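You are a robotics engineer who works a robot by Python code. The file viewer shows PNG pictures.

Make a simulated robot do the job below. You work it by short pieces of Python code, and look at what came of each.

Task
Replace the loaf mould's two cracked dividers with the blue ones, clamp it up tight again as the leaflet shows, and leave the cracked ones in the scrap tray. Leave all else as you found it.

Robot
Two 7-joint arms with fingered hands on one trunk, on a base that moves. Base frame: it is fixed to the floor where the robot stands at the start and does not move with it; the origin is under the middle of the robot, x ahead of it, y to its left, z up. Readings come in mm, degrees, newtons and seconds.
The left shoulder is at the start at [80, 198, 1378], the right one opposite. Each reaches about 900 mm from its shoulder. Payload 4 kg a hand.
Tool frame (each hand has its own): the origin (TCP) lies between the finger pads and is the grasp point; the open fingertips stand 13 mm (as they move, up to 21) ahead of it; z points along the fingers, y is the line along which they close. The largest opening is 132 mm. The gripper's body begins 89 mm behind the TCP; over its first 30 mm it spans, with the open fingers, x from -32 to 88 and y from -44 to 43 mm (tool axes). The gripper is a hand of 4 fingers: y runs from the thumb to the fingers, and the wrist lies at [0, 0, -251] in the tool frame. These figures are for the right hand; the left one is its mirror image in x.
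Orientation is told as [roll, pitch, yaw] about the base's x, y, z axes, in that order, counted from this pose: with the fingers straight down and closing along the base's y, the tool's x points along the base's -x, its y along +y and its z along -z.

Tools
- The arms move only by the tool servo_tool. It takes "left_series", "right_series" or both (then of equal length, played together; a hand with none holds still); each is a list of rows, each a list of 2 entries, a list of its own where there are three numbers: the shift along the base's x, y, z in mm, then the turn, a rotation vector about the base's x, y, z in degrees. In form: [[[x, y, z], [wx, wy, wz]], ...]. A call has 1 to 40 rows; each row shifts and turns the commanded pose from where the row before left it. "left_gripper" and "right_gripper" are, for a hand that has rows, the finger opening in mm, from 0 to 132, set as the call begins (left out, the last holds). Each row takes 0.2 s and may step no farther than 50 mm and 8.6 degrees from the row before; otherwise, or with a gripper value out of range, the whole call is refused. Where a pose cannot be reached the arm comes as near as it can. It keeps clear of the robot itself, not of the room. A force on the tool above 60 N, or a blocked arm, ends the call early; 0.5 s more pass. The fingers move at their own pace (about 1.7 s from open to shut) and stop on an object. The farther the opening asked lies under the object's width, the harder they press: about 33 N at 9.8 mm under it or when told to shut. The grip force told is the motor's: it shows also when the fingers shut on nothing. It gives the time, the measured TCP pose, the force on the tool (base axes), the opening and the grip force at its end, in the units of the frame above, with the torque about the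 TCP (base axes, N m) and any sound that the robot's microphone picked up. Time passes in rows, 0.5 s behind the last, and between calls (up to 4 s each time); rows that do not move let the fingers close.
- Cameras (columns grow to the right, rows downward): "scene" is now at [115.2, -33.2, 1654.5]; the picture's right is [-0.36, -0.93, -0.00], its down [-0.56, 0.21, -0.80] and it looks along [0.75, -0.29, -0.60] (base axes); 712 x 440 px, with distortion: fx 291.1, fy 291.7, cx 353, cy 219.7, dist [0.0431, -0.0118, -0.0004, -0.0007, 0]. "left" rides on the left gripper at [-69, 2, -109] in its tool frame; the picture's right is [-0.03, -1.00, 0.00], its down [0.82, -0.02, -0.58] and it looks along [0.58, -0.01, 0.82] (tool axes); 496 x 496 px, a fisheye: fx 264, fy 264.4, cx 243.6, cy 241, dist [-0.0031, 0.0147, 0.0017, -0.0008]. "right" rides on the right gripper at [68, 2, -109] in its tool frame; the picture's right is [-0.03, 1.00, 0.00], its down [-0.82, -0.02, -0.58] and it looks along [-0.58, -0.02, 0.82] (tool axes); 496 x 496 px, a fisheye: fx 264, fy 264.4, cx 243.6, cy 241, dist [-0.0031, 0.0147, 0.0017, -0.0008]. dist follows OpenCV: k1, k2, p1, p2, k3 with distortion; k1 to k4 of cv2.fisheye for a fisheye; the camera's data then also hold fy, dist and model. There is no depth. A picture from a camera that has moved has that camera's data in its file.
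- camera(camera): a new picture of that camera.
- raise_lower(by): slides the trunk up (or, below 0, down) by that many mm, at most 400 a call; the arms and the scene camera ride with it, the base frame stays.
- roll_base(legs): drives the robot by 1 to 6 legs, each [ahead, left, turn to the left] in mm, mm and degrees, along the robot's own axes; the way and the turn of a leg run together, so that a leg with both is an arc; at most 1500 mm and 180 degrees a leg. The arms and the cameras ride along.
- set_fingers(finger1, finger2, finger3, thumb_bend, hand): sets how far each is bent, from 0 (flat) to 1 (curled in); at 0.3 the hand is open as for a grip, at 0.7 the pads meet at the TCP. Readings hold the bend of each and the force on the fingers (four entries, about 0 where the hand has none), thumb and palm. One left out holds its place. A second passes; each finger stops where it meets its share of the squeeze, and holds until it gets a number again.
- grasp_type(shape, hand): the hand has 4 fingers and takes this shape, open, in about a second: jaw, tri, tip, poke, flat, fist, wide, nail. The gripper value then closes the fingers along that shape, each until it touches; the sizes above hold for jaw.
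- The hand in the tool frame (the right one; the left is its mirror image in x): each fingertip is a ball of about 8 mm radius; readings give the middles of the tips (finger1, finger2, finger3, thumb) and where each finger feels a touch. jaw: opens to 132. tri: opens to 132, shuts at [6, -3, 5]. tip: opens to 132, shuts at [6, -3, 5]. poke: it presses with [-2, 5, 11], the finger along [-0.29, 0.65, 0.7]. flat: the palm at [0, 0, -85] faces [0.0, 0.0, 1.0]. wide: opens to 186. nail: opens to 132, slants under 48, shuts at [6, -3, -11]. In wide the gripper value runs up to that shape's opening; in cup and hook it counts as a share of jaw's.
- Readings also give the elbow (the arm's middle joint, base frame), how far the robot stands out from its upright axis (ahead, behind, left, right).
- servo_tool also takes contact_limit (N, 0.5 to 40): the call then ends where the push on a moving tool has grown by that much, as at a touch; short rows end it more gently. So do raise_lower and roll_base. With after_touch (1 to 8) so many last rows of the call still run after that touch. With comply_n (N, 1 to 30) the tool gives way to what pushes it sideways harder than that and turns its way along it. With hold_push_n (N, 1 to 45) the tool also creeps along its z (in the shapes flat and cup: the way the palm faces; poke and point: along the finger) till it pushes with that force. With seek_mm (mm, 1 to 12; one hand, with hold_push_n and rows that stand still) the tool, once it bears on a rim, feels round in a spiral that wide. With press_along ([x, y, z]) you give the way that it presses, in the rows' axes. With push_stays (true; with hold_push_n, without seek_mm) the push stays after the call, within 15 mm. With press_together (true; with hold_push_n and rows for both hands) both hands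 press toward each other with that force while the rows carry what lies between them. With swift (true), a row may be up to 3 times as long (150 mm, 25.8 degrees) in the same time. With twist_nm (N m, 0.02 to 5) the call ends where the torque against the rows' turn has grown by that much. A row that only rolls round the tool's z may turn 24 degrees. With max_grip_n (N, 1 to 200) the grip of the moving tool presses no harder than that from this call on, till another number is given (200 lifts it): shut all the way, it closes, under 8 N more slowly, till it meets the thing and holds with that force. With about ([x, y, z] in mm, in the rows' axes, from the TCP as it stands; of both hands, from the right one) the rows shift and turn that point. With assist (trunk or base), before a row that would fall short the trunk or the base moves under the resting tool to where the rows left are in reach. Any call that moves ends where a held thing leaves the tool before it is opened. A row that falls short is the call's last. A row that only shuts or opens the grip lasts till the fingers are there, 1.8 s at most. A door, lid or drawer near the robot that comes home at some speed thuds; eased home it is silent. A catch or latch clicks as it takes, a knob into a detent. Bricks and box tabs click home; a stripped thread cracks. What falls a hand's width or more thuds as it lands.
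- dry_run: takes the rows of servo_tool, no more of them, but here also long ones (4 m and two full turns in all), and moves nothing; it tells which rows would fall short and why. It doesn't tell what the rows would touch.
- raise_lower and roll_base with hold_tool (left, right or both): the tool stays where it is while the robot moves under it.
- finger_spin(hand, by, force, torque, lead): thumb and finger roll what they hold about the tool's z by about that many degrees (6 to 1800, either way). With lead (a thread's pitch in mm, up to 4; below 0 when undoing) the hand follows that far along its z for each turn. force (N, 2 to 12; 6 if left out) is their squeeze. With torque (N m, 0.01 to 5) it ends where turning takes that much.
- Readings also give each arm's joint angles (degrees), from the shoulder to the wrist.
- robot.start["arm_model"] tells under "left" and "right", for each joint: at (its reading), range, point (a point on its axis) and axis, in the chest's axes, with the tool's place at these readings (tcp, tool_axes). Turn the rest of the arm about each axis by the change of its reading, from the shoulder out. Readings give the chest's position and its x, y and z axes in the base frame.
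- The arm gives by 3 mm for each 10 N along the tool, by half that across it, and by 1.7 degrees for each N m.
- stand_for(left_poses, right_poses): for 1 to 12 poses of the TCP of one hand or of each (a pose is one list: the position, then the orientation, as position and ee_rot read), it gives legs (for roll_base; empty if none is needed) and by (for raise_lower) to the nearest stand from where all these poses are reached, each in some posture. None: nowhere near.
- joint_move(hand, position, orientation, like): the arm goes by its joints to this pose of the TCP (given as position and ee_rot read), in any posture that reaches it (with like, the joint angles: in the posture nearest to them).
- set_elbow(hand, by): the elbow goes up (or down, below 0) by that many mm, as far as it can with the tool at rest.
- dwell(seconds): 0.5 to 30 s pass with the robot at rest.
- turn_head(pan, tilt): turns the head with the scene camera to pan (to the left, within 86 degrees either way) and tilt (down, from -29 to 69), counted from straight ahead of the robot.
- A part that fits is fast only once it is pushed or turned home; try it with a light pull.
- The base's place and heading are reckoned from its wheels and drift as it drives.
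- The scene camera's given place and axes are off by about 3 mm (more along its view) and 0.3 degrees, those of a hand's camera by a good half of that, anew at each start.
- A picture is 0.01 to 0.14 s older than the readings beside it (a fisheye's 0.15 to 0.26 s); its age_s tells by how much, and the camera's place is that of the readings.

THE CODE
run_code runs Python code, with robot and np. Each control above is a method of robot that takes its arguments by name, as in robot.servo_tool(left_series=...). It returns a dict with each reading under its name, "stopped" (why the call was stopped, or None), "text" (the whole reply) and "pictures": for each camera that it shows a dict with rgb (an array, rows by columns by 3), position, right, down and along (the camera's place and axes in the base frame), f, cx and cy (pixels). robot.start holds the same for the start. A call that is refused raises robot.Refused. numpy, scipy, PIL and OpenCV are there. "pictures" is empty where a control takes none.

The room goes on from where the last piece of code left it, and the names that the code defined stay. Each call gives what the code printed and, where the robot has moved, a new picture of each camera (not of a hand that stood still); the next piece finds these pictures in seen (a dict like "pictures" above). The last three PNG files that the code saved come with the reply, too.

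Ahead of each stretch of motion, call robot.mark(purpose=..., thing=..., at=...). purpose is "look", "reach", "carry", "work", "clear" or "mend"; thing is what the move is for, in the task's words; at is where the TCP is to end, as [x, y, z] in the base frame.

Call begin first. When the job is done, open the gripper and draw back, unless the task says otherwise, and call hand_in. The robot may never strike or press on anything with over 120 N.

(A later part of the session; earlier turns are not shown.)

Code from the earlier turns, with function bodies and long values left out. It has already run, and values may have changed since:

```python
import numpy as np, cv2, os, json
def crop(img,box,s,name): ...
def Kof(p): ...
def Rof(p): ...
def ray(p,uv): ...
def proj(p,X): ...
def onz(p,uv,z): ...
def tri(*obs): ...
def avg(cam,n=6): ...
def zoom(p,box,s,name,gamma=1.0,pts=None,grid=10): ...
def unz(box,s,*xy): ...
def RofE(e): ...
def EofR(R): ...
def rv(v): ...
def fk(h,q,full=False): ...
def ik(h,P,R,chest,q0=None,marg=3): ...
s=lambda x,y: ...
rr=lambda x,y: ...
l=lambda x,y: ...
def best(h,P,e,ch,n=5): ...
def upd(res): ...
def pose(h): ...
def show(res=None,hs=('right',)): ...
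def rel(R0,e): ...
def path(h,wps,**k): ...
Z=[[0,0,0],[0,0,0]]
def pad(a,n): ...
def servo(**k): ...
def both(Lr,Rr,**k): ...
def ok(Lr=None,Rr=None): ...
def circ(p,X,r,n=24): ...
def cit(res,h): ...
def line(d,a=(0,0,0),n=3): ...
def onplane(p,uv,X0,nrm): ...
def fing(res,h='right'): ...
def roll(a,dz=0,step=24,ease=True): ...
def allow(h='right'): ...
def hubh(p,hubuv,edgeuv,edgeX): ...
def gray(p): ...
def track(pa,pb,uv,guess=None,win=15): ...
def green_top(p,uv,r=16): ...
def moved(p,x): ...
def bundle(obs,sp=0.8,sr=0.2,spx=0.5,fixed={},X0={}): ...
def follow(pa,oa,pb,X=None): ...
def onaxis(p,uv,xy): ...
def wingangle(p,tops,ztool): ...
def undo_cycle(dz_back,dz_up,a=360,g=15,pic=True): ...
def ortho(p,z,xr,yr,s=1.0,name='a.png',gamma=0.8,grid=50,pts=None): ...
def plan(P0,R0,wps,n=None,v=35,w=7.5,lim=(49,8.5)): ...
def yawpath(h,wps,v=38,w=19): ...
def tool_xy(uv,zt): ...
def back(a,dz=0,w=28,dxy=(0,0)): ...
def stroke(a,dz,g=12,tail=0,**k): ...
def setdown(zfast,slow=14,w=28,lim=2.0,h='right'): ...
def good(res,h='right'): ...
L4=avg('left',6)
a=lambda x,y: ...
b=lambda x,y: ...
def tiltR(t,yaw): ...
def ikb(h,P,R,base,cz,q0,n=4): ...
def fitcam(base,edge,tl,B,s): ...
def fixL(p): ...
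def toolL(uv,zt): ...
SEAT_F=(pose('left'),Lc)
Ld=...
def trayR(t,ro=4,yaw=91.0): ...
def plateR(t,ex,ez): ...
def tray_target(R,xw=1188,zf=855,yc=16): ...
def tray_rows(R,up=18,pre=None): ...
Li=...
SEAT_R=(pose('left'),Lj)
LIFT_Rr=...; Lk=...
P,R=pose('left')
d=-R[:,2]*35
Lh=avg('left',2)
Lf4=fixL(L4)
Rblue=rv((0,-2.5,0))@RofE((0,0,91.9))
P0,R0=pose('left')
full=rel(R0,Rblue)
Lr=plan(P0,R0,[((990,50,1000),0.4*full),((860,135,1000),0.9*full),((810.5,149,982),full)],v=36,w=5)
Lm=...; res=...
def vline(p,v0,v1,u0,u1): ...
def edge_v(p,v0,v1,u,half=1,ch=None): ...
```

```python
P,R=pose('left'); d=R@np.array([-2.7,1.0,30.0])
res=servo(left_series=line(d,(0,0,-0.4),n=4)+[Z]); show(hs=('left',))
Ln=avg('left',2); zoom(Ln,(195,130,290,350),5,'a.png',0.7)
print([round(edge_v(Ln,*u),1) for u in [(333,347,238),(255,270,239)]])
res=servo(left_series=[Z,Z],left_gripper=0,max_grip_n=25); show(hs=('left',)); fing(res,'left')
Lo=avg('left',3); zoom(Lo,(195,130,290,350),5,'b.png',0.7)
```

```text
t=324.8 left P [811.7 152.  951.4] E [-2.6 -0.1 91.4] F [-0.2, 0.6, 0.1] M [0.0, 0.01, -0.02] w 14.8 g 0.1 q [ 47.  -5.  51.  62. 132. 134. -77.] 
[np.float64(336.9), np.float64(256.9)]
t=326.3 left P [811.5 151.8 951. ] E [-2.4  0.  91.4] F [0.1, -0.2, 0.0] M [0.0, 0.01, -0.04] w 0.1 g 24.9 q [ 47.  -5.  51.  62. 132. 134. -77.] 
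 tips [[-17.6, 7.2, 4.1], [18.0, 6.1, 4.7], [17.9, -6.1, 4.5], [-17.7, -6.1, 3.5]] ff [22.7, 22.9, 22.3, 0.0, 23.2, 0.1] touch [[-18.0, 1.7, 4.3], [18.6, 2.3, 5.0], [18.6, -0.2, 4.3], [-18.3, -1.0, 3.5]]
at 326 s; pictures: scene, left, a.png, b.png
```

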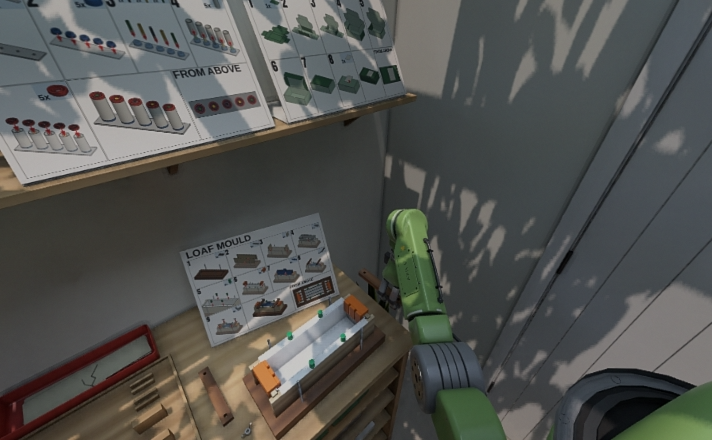

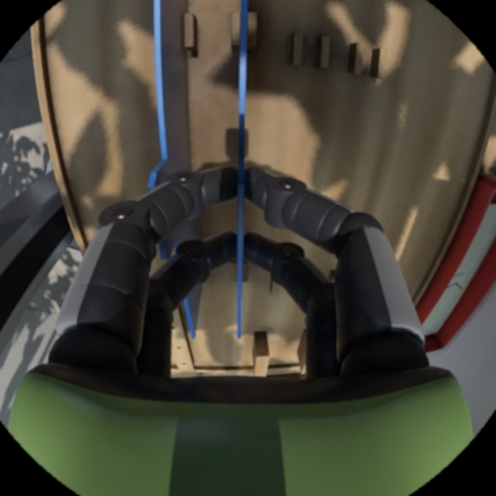

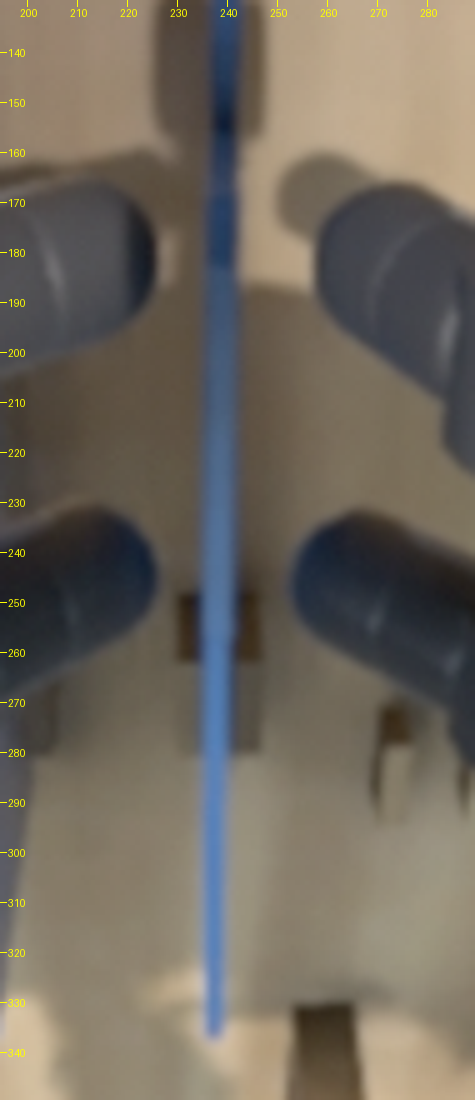

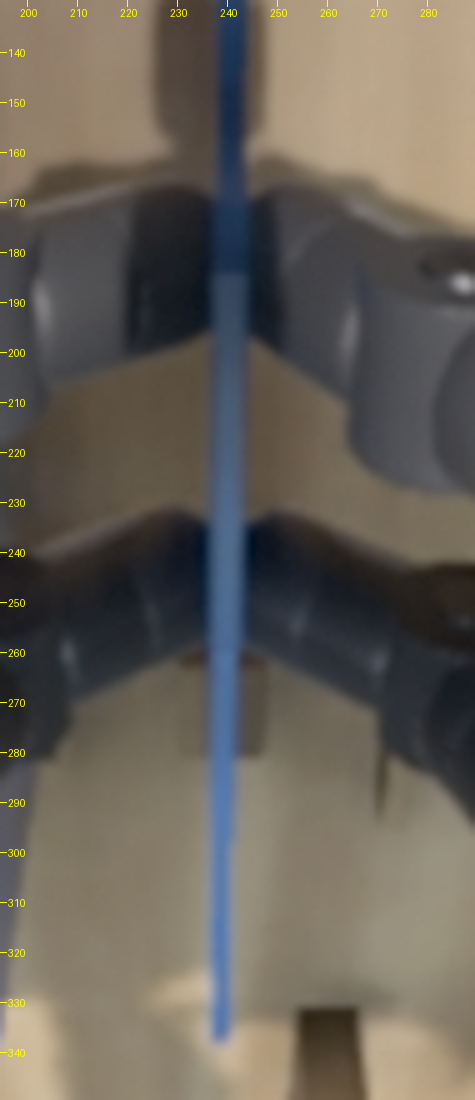

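```python
robot.mark(purpose="carry", thing="first blue divider", at=[804.4,-489.5,990])
P0,R0=pose('left'); Rm_=RofE((0,-0.1,93.4)); full=rel(R0,Rm_)
rows=plan(P0,R0,[(P0-R0[:,2]*30,0*full),((835,100,1035),0.5*full),((865,-60,1096),full),((845,-260,1110),full),((807,-465,1106),full),((804.5,-489,1092),full)],v=36,w=5)
if ok(Lr=rows):
    res=servo(left_series=rows+[Z,Z]); show(hs=('left',)); fing(res,'left')
    Lp=avg('left',4); zoom(Lp,(170,0,310,360),3.2,'a.png',0.7); zoom(Lp,(195,235,290,350),9,'b.png',0.7,grid=5)
    Rs=avg('right',3); zoom(Rs,(290,180,496,400),4.5,'c.png',0.7)
```

```text
t=332.1 left P [ 803.4 -487.4 1092.5] E [-0.2  0.  93. ] F [0.9, -0.6, 0.3] M [-0.01, 0.01, 0.02] w 0.2 g 25.3 q [-31.  35.  41.  33. 127. 139.  -2.] 
 tips [[-18.1, 5.2, 4.2], [18.0, 6.1, 4.7], [17.9, -6.1, 4.5], [-17.7, -6.1, 3.5]] ff [23.3, 22.4, 22.3, 0.0, 23.3, 0.0] touch [[-18.2, 2.3, 4.0], [17.5, 1.6, 5.4], [17.6, -2.5, 3.8], [-18.4, -0.9, 4.1]]
at 332 s; pictures: scene, left, a.png, b.png, c.png
```

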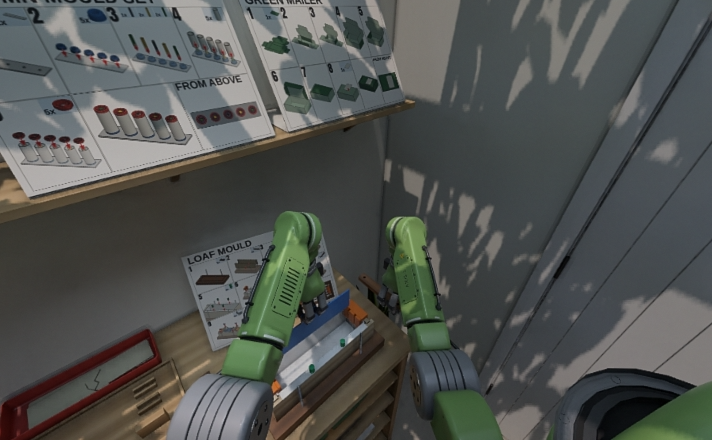

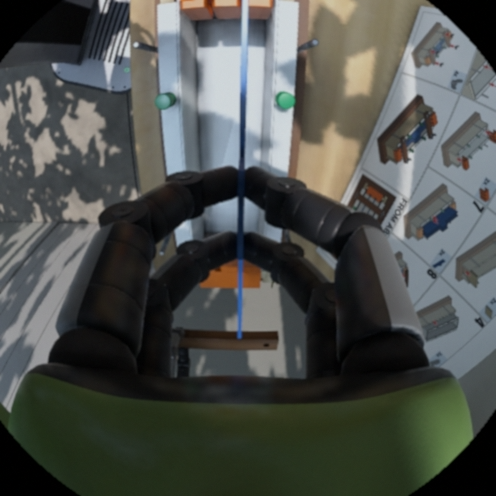

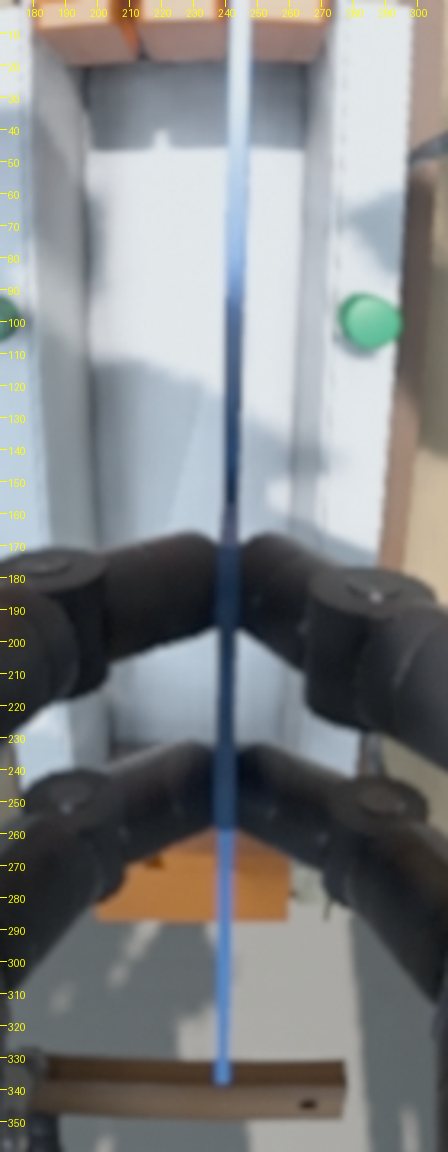

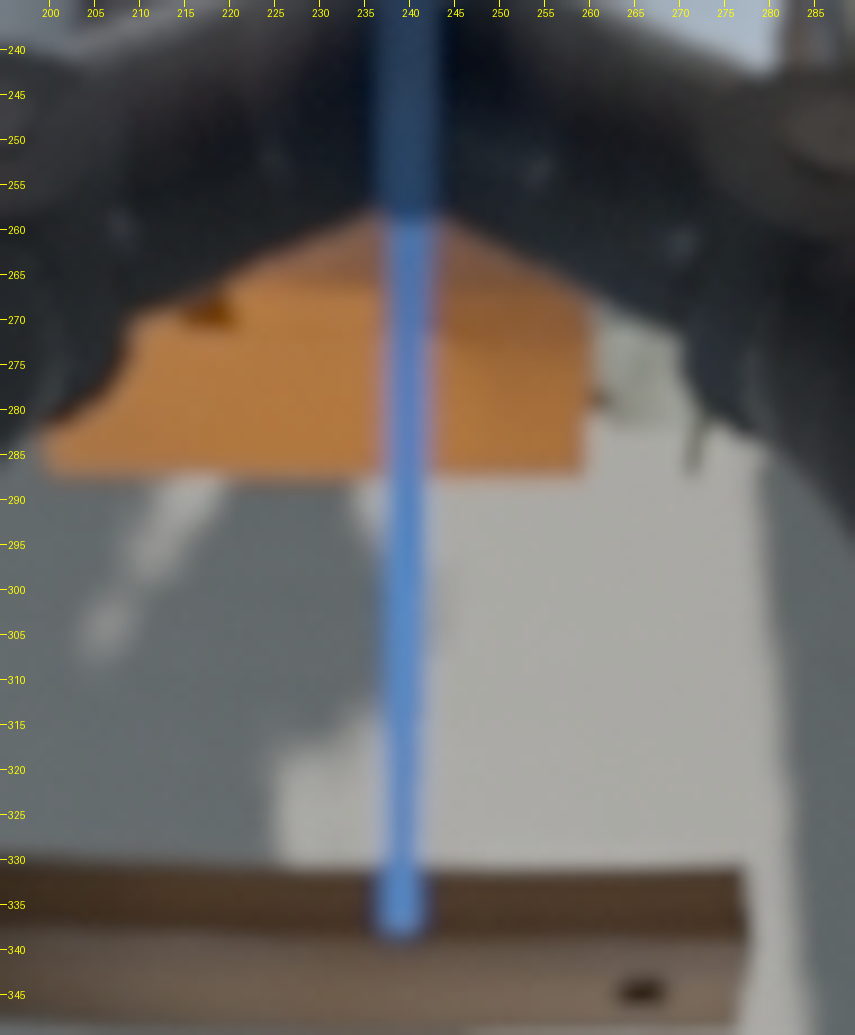

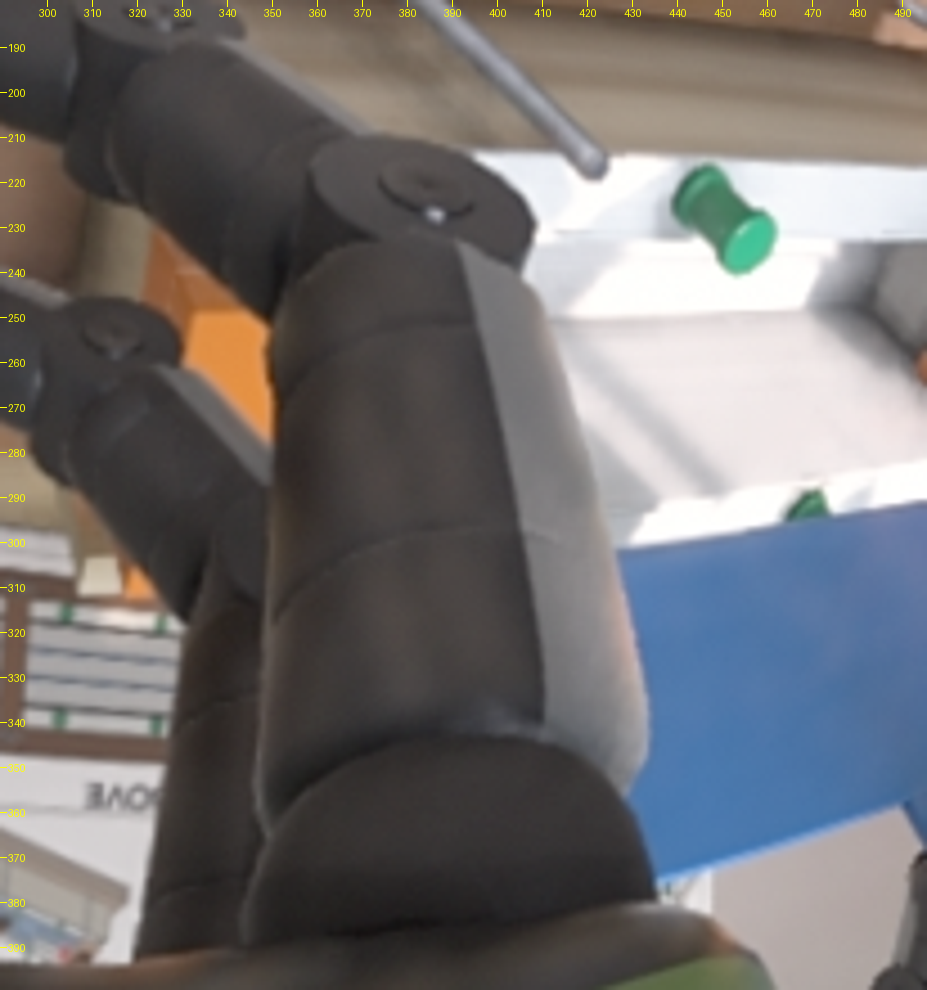

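```python
show()
import inspect
print(SEAT_R, LIFT_Rr if not isinstance(LIFT_Rr,tuple) else LIFT_Rr[0])
from PIL import Image
p=robot.camera(camera='left')
print(p.keys())
```

```text
t=332.1 right P [ 725.2 -721.3 1019.9] E [ 0.2 -0.1  4.1] F [0.6, -0.1, 0.1] M [-0.02, 0.06, -0.04] w 23.9 g 19.9 q [ 16.  17.  39.  55. 124. 143.  -4.] 
((array([ 804.4, -489.5,  986.5]), array([[ 0.06, -1.  , -0.  ],
       [-1.  , -0.06,  0.  ],
       [-0.  ,  0.  , -1.  ]])), {'position': array([ 799.2, -421.7, 1095. ]), 'right': array([1.  , 0.08, 0.  ]), 'down': array([ 0.07, -0.82,  0.57]), 'along': array([ 0.05, -0.57, -0.82]), 'f': 264.0, 'cx': 243.6, 'cy': 241.0, 'fy': 264.4, 'dist': array([-0.  ,  0.01,  0.  , -0.  ]), 'model': 'fisheye', 'age_s': 0.169, 'rgb': array([[[0, 0, 0],
        [0, 0, 0],
        [0, 0, 0],
        ...,
        [0, 0, 0],
        [1, 1, 1],
        [0, 1, 0]],

       [[0, 0, 0],
        [0, 0, 0],
        [0, 0, 0],
        ...,
        [0, 0, 0],
        [0, 0, 0],
        [0, 0, 0]],

       [[0, 0, 0],
        [0, 0, 0],
        [0, 0, 0],
        ...,
        [0, 0, 0],
        [0, 0, 0],
        [0, 0, 0]],

       ...,

       [[0, 0, 0],
        [0, 0, 0],
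        [0, 1, 0],
        ...,
        [0, 0, 0],
        [0, 0, 0],
        [0, 0, 0]],

       [[0, 0, 0],
        [0, 0, 0],
        [0, 0, 0],
        ...,
        [0, 0, 0],
        [0, 0, 0],
        [0, 0, 0]],

       [[0, 0, 0],
        [0, 0, 0],
        [0, 1, 0],
        ...,
        [0, 0, 0],
        [0, 0, 0],
        [1, 1, 0]]], shape=(496, 496, 3), dtype=uint8)}) (array([ 804.6, -488.2, 1086.1]), array([[ 0.06, -1.  ,  0.  ],
       [-1.  , -0.06,  0.  ],
       [ 0.  ,  0.  , -1.  ]]))
dict_keys(['stopped', 'text', 'taken', 'pictures'])
at 332 s; pictures: none, as the robot has not moved
```

```python
Lp2=avg('left',6)
show(hs=('left',))
def side(ps,box,s,name,gamma=0.8):
    ims=[]
    for i,p in enumerate(ps):
        zoom(p,box,s,f'/tmp/_s{i}.png',gamma=gamma); ims.append(Image.open(f'/tmp/_s{i}.png').copy())
    W=sum(i.width for i in ims); im=Image.new('RGB',(W,ims[0].height)); x=0
    for i in ims: im.paste(i,(x,0)); x+=i.width
    im.save(name)
side([Lk,Lp2],(0,0,496,496),1.6,'a.png')
side([Lk,Lp2],(190,230,290,370),6,'b.png')
side([Lk,Lp2],(180,0,300,130),6,'c.png')
```

```text
t=332.1 left P [ 803.4 -487.4 1092.5] E [-0.2  0.  93. ] F [0.9, -0.6, 0.3] M [-0.01, 0.01, 0.02] w 0.2 g 25.3 q [-31.  35.  41.  33. 127. 139.  -2.]
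at 332 s; pictures: _s0.png, _s1.png, c.png
```

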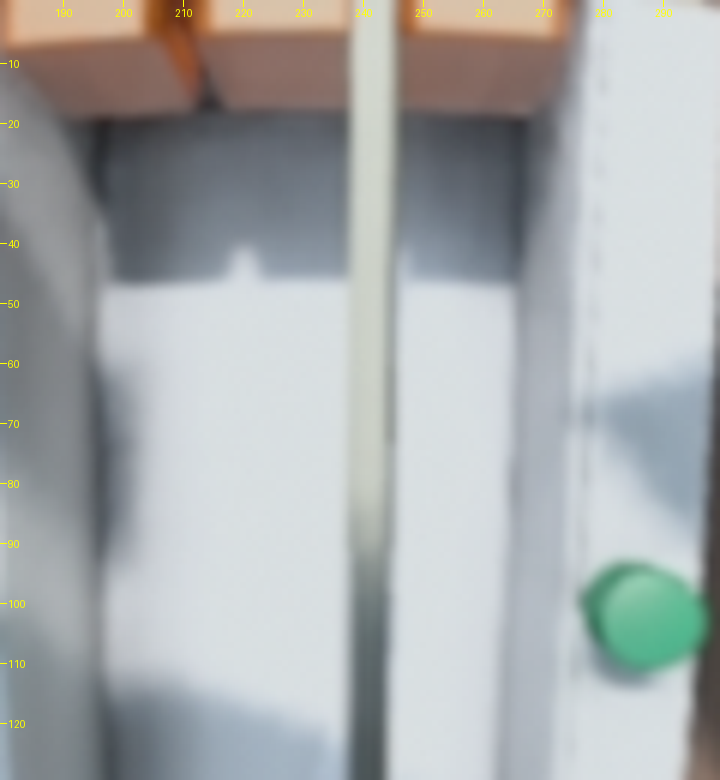

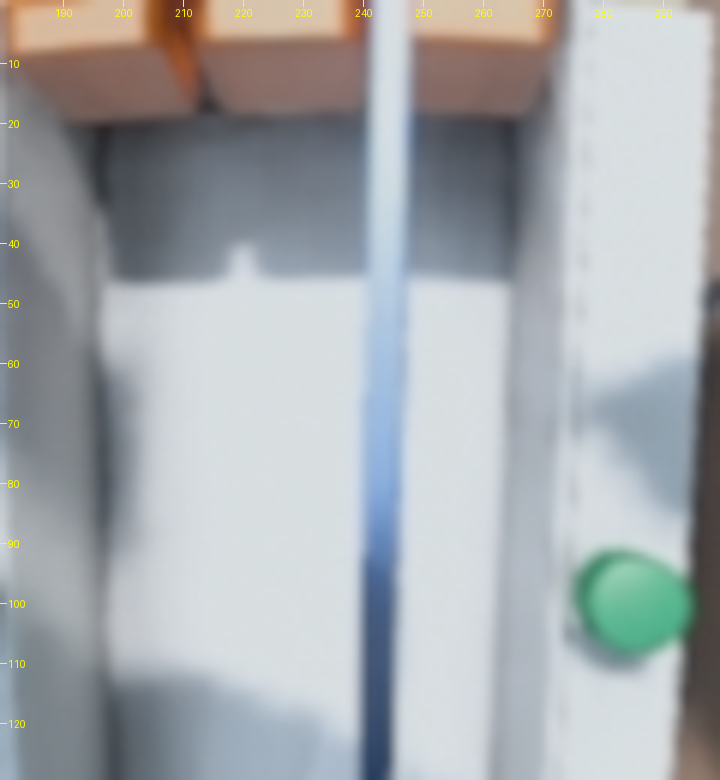

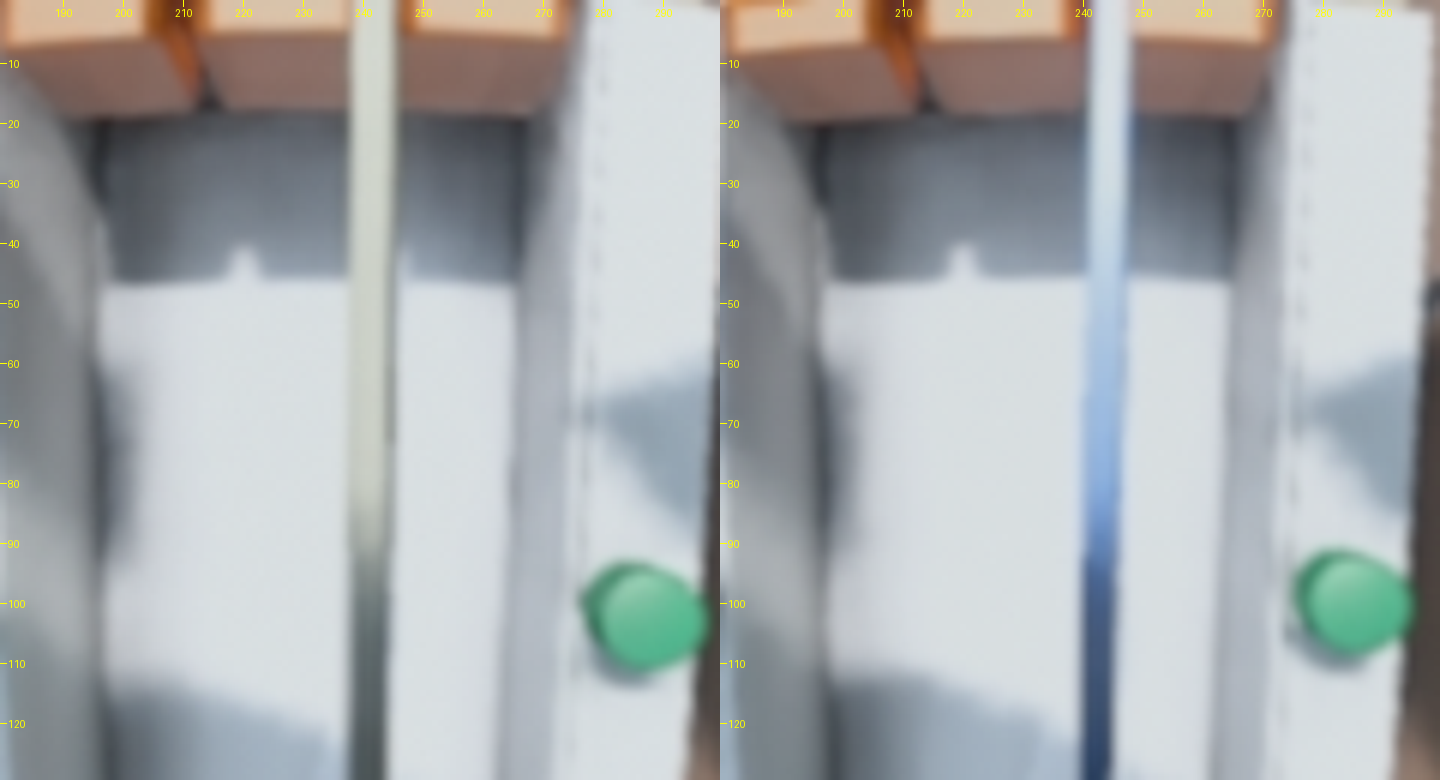

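View b.png

```text
The path b.png is not an absolute path, it should start with `/`. Maybe you meant /b.png?
```

```python
import os
print(os.getcwd())
def side(ps,box,s,name,gamma=0.8):
    ims=[]
    for i,p in enumerate(ps):
        zoom(p,box,s,f'/tmp/_s{i}.bmp',gamma=gamma); ims.append(Image.open(f'/tmp/_s{i}.bmp').copy())
    W=sum(i.width for i in ims); im=Image.new('RGB',(W,ims[0].height)); x=0
    for i in ims: im.paste(i,(x,0)); x+=i.width
    im.save(name)
side([Lk,Lp2],(0,0,496,496),1.6,'a.png')
side([Lk,Lp2],(190,230,290,370),7,'b.png')
```

```text
/workdir/runs/start0
at 332 s; pictures: a.png, b.png
```

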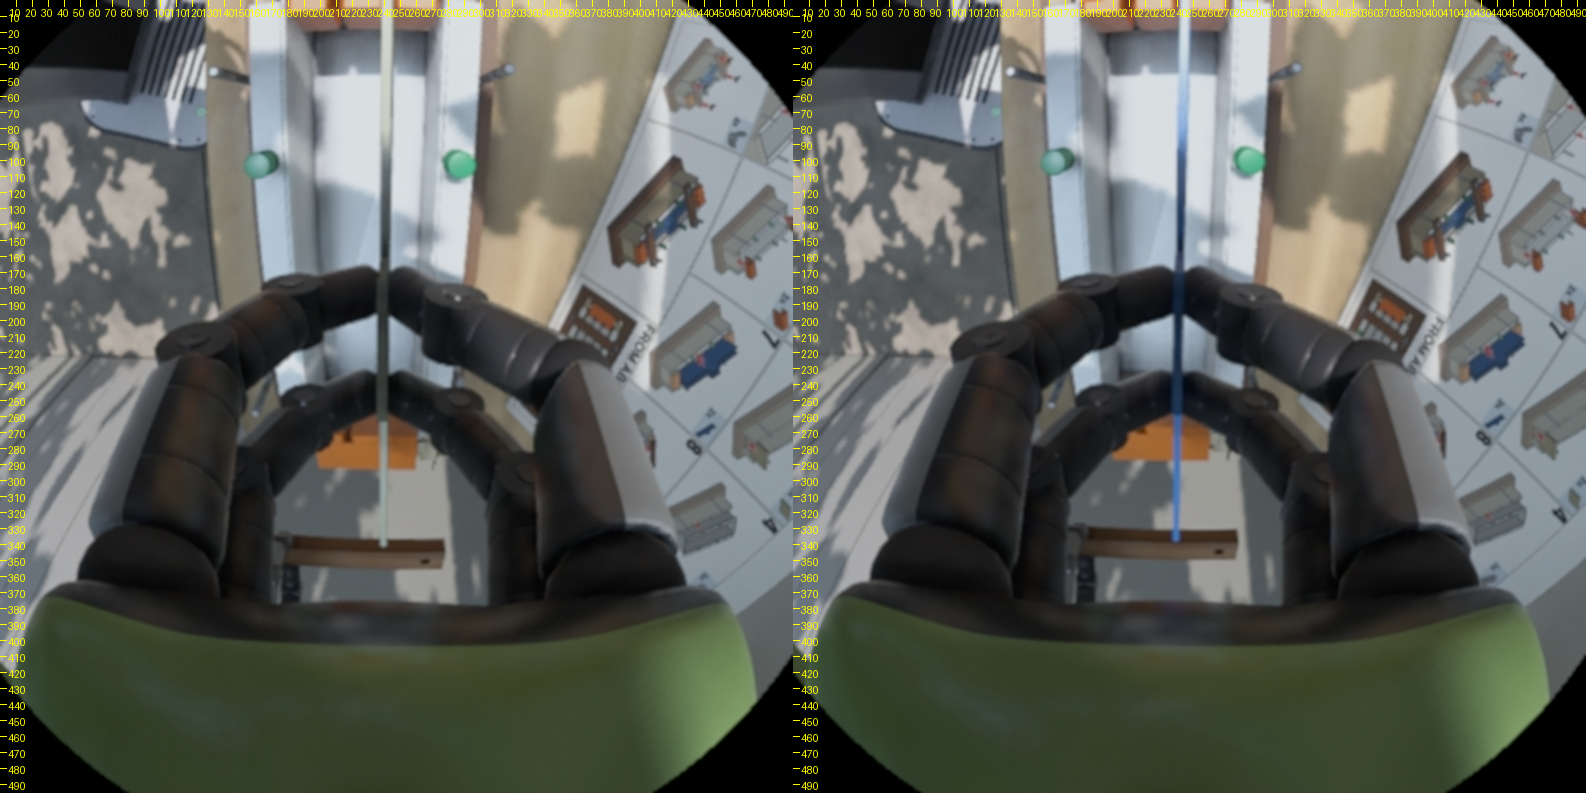

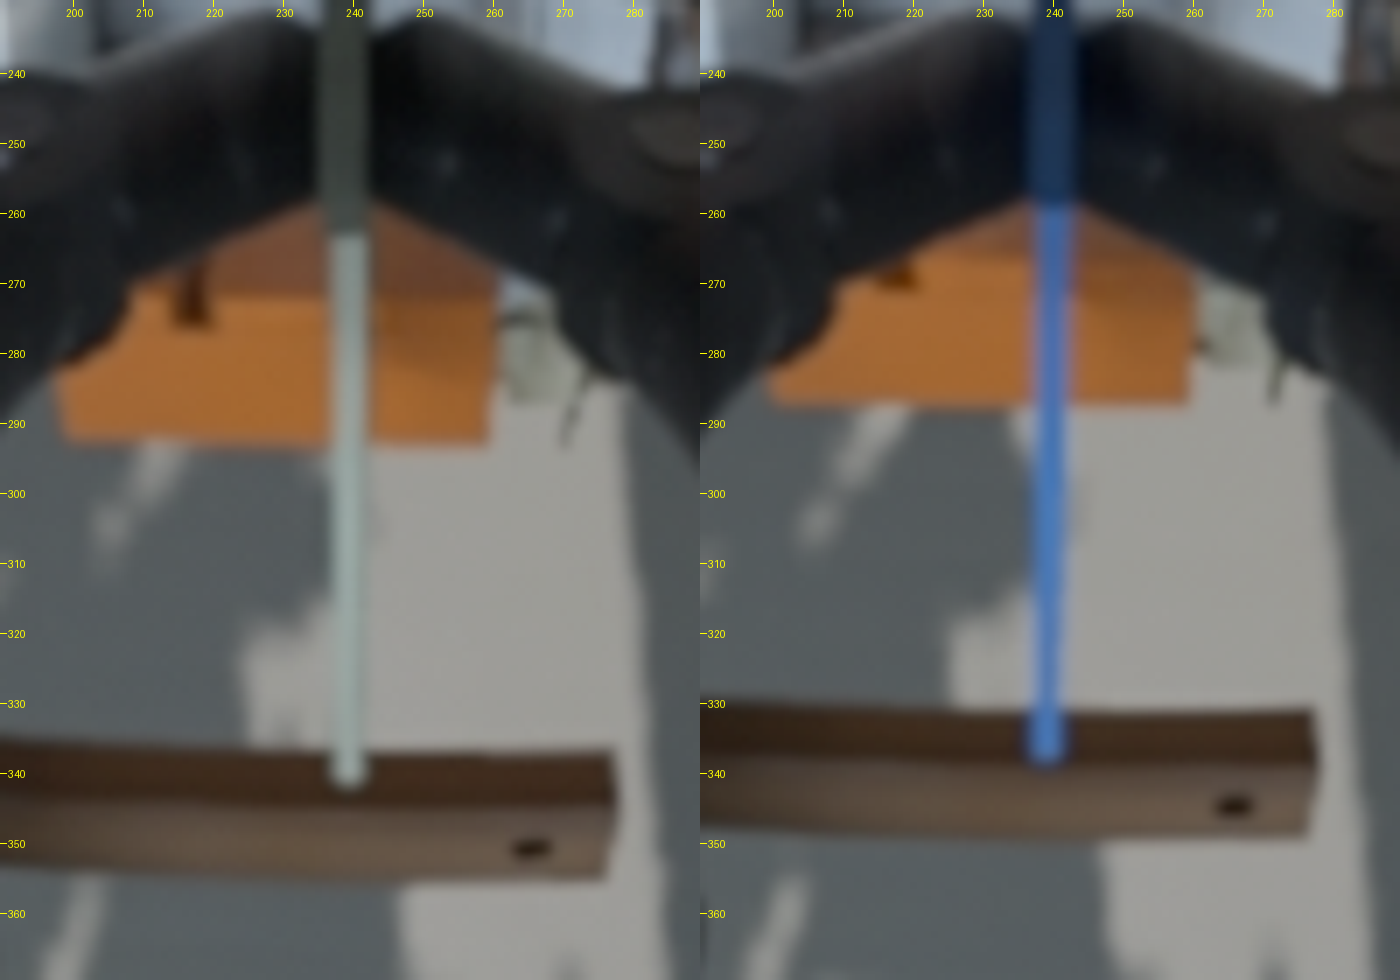

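```python
P,R=pose('left')
rows=line([-1.0,-1.5,-5],[-0.4,0,0.45],2)+[[[0,0,-2.5],[0,0,0]]]*6+[[[0,0,-5],[0,0,0]]]*3
if ok(Lr=rows):
    robot.mark(purpose='carry',thing='blue divider',at=[803,-489,990])
    res=servo(left_series=rows,contact_limit=3)
    show(hs=('left',)); fing(res,'left')
    Lq=avg('left',4)
    zoom(Lq,(0,0,496,496),2,'a.png',gamma=0.8,grid=50)
```

```text
t=334.7 left P [ 803.3 -489.8 1056.2] E [-0.1 -0.1 93.6] F [0.4, 0.4, -1.2] M [-0.03, -0.06, 0.0] w 0.2 g 24.9 q [-31.  35.  35.  36. 131. 133.   3.] 
 tips [[-18.1, 5.2, 4.2], [18.0, 6.1, 4.7], [17.9, -6.1, 4.5], [-17.7, -6.1, 3.5]] ff [23.5, 22.3, 22.6, 0.1, 23.4, 0.1] touch [[-17.8, 2.5, 3.5], [18.2, 1.6, 4.8], [18.0, -2.4, 3.6], [-17.5, -1.0, 4.2]]
at 335 s; pictures: scene, left, a.png
```

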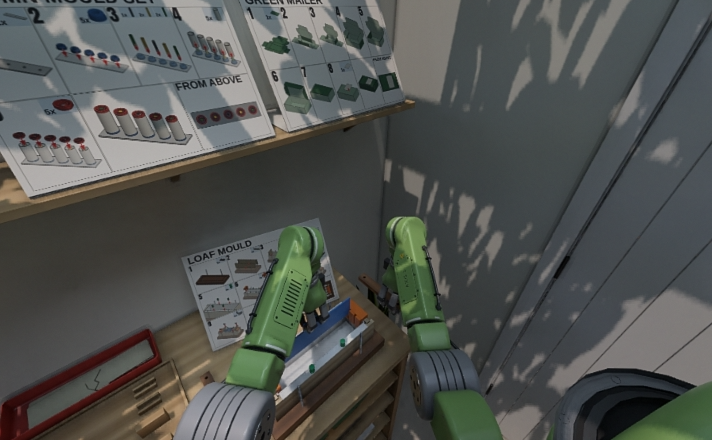

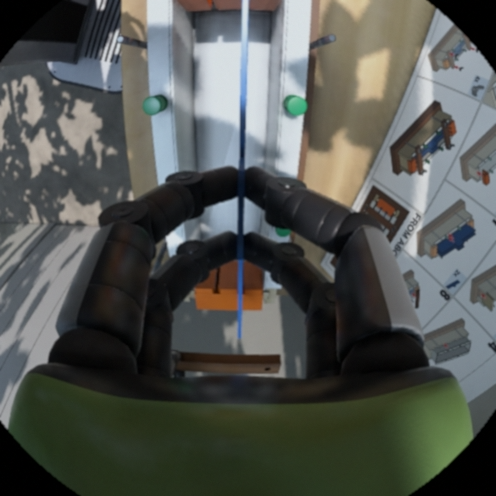

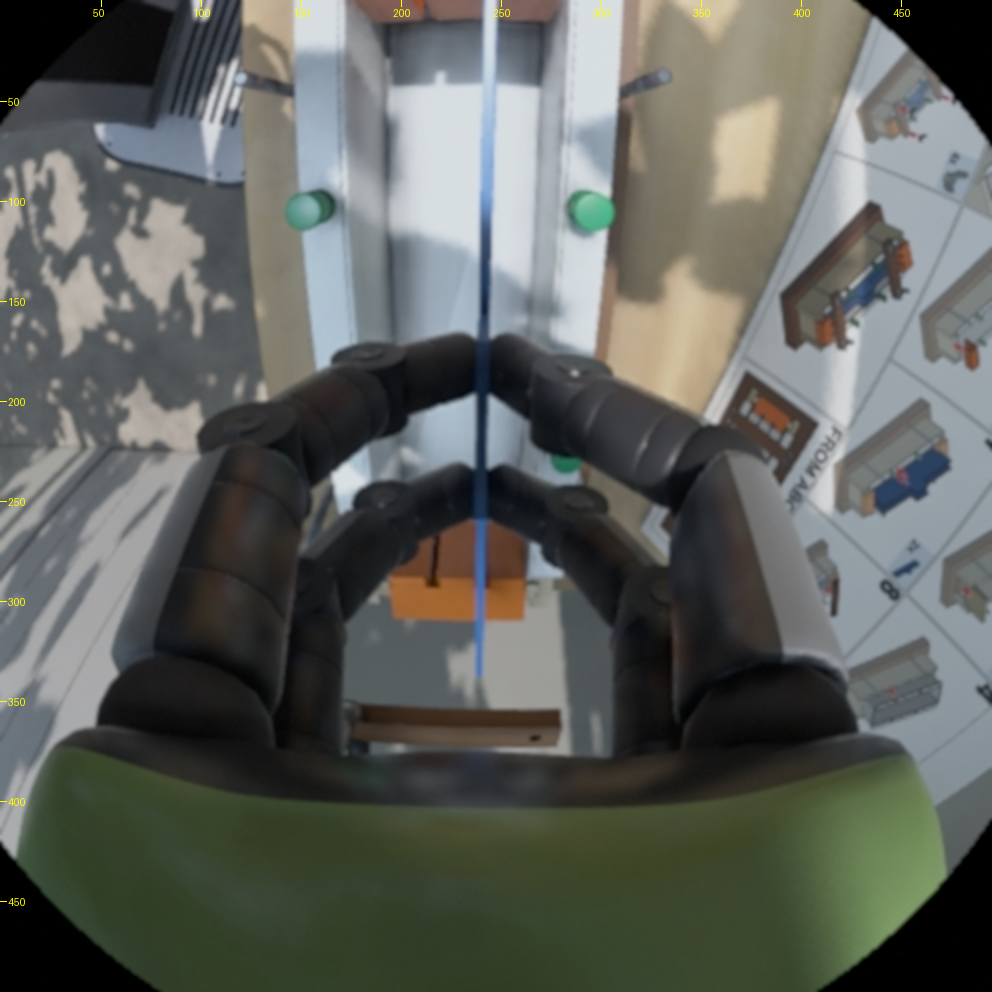

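```python
rows=[[[0.1,0,-5],[0,0,0]]]*12+[[[0,0,-2],[0,0,0]]]*5
if ok(Lr=rows):
    res=servo(left_series=rows,contact_limit=4)
    show(hs=('left',)); fing(res,'left')
    Lq=avg('left',4)
    side([SEAT_R[1],Lq],(0,0,496,496),1.8,'a.png')
    side([SEAT_F[1],Lq],(190,230,290,370),7,'b.png')
```

```text
t=338.6 left P [ 804.7 -489.6  985.8] E [-0.1  0.5 93.6] F [0.3, -0.3, -0.8] M [0.0, 0.01, 0.0] w 0.2 g 25.1 q [-31.  36.  24.  38. 140. 120.  11.] 
 tips [[-18.1, 5.2, 4.2], [18.0, 6.1, 4.7], [17.9, -6.1, 4.5], [-17.7, -6.1, 3.5]] ff [23.4, 22.4, 22.4, 0.0, 23.3, 0.0] touch [[-17.9, 1.6, 3.6], [18.1, 1.1, 5.3], [18.2, -2.4, 4.1], [-18.0, -1.4, 4.3]]
at 339 s; pictures: scene, left, a.png, b.png
```

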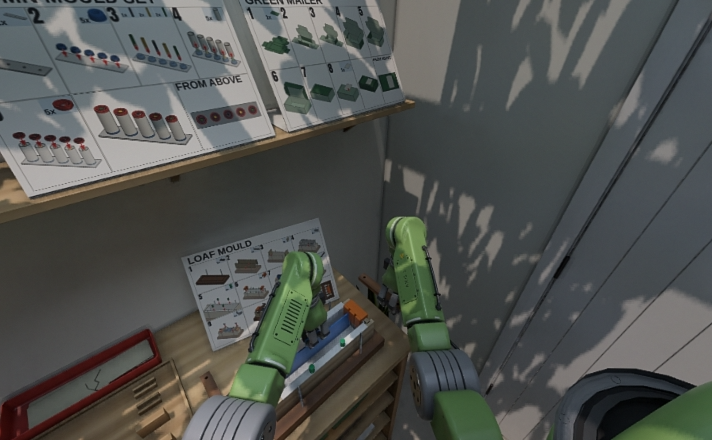

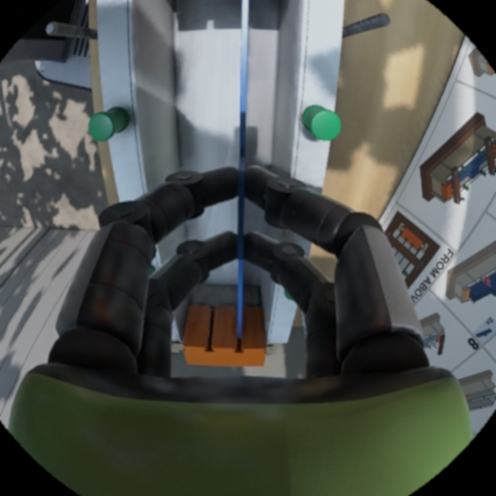

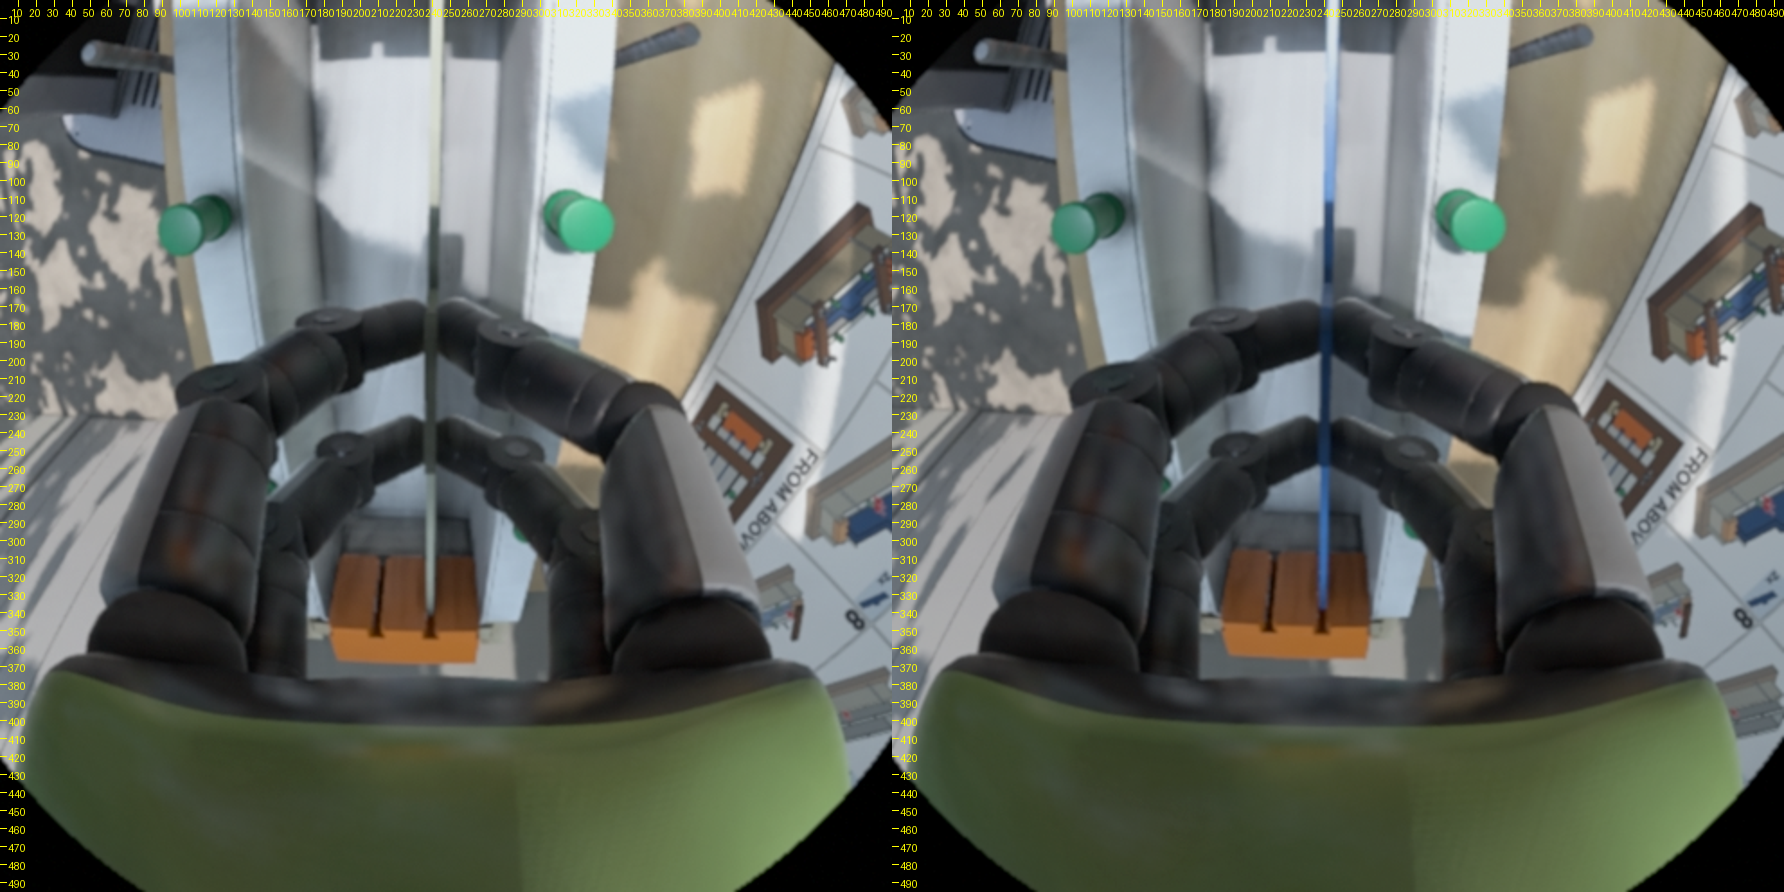

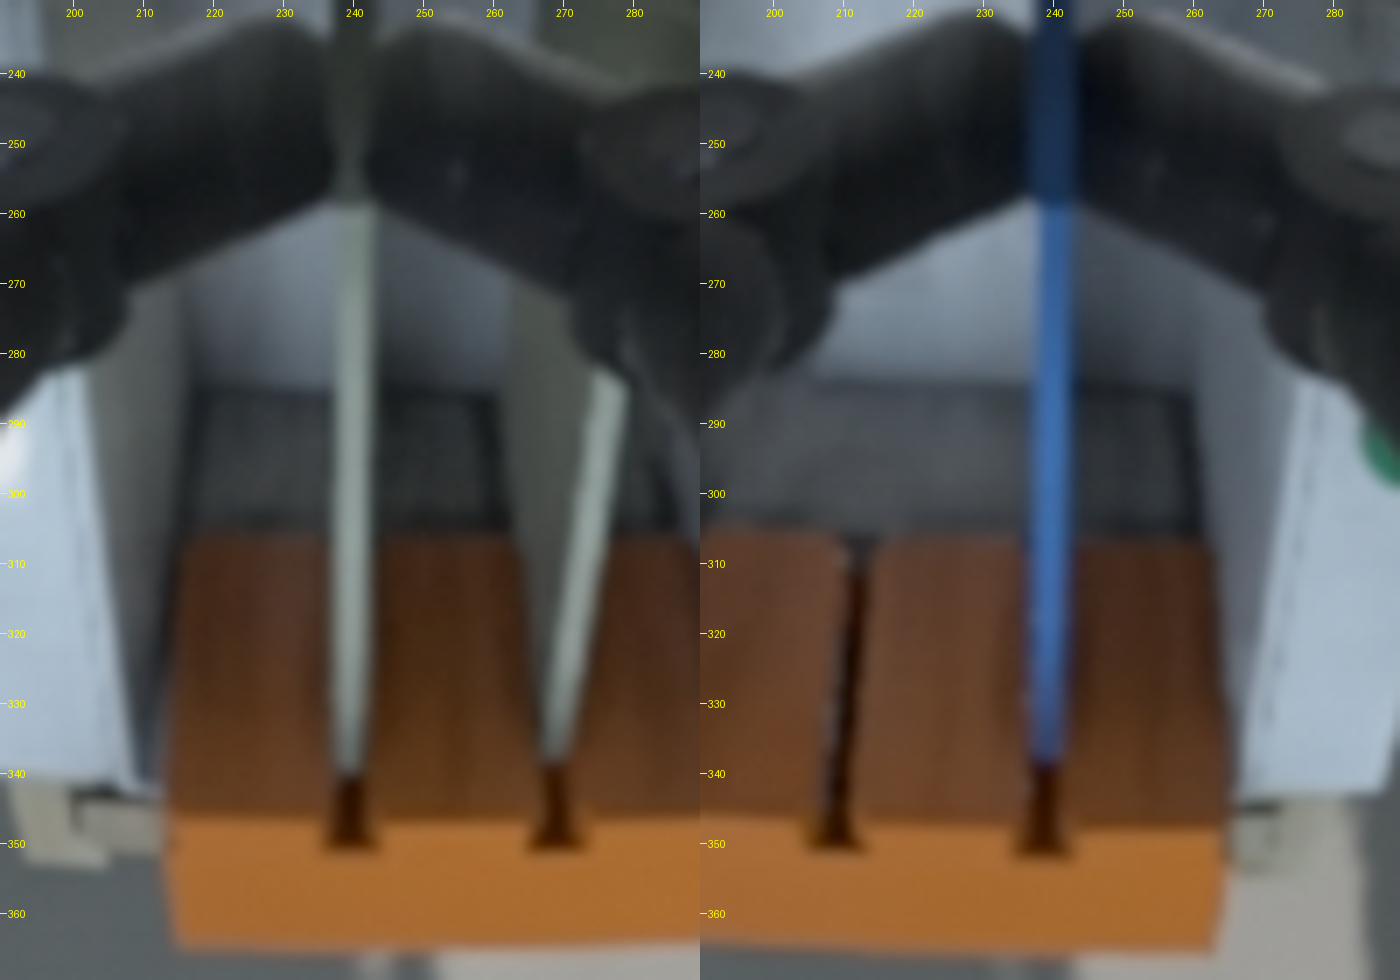

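```python
rows=[[[0,0,-1.5],[0,0,0]]]*5
res=servo(left_series=rows,contact_limit=2.5)
show(hs=('left',)); fing(res,'left')
Lq2=avg('left',4)
side([SEAT_R[1],Lq2],(0,0,496,496),1.8,'a.png')
side([SEAT_R[1],Lq2],(190,230,290,370),7,'b.png')
```

```text
t=339.8 left P [ 804.7 -489.7  985.6] E [-0.1  0.5 93.6] F [0.2, -0.3, 0.6] M [0.03, -0.02, -0.02] w 0.1 g 24.6 q [-31.  36.  24.  38. 140. 120.  11.] STOP:stopped in row 3 (left hand): the force on the tool changed by as much as was asked; the commanded pose now lies on the row's line, as far along as the tool got
 tips [[-18.1, 5.2, 4.2], [18.0, 6.1, 4.7], [17.9, -6.1, 4.5], [-17.7, -6.1, 3.5]] ff [23.9, 23.0, 22.9, 0.0, 23.8, 0.1] touch [[-17.5, 1.2, 4.5], [18.2, 0.7, 3.1], [18.2, -2.2, 3.8], [-18.2, -0.6, 4.2]]
at 340 s; pictures: scene, a.png, b.png
```

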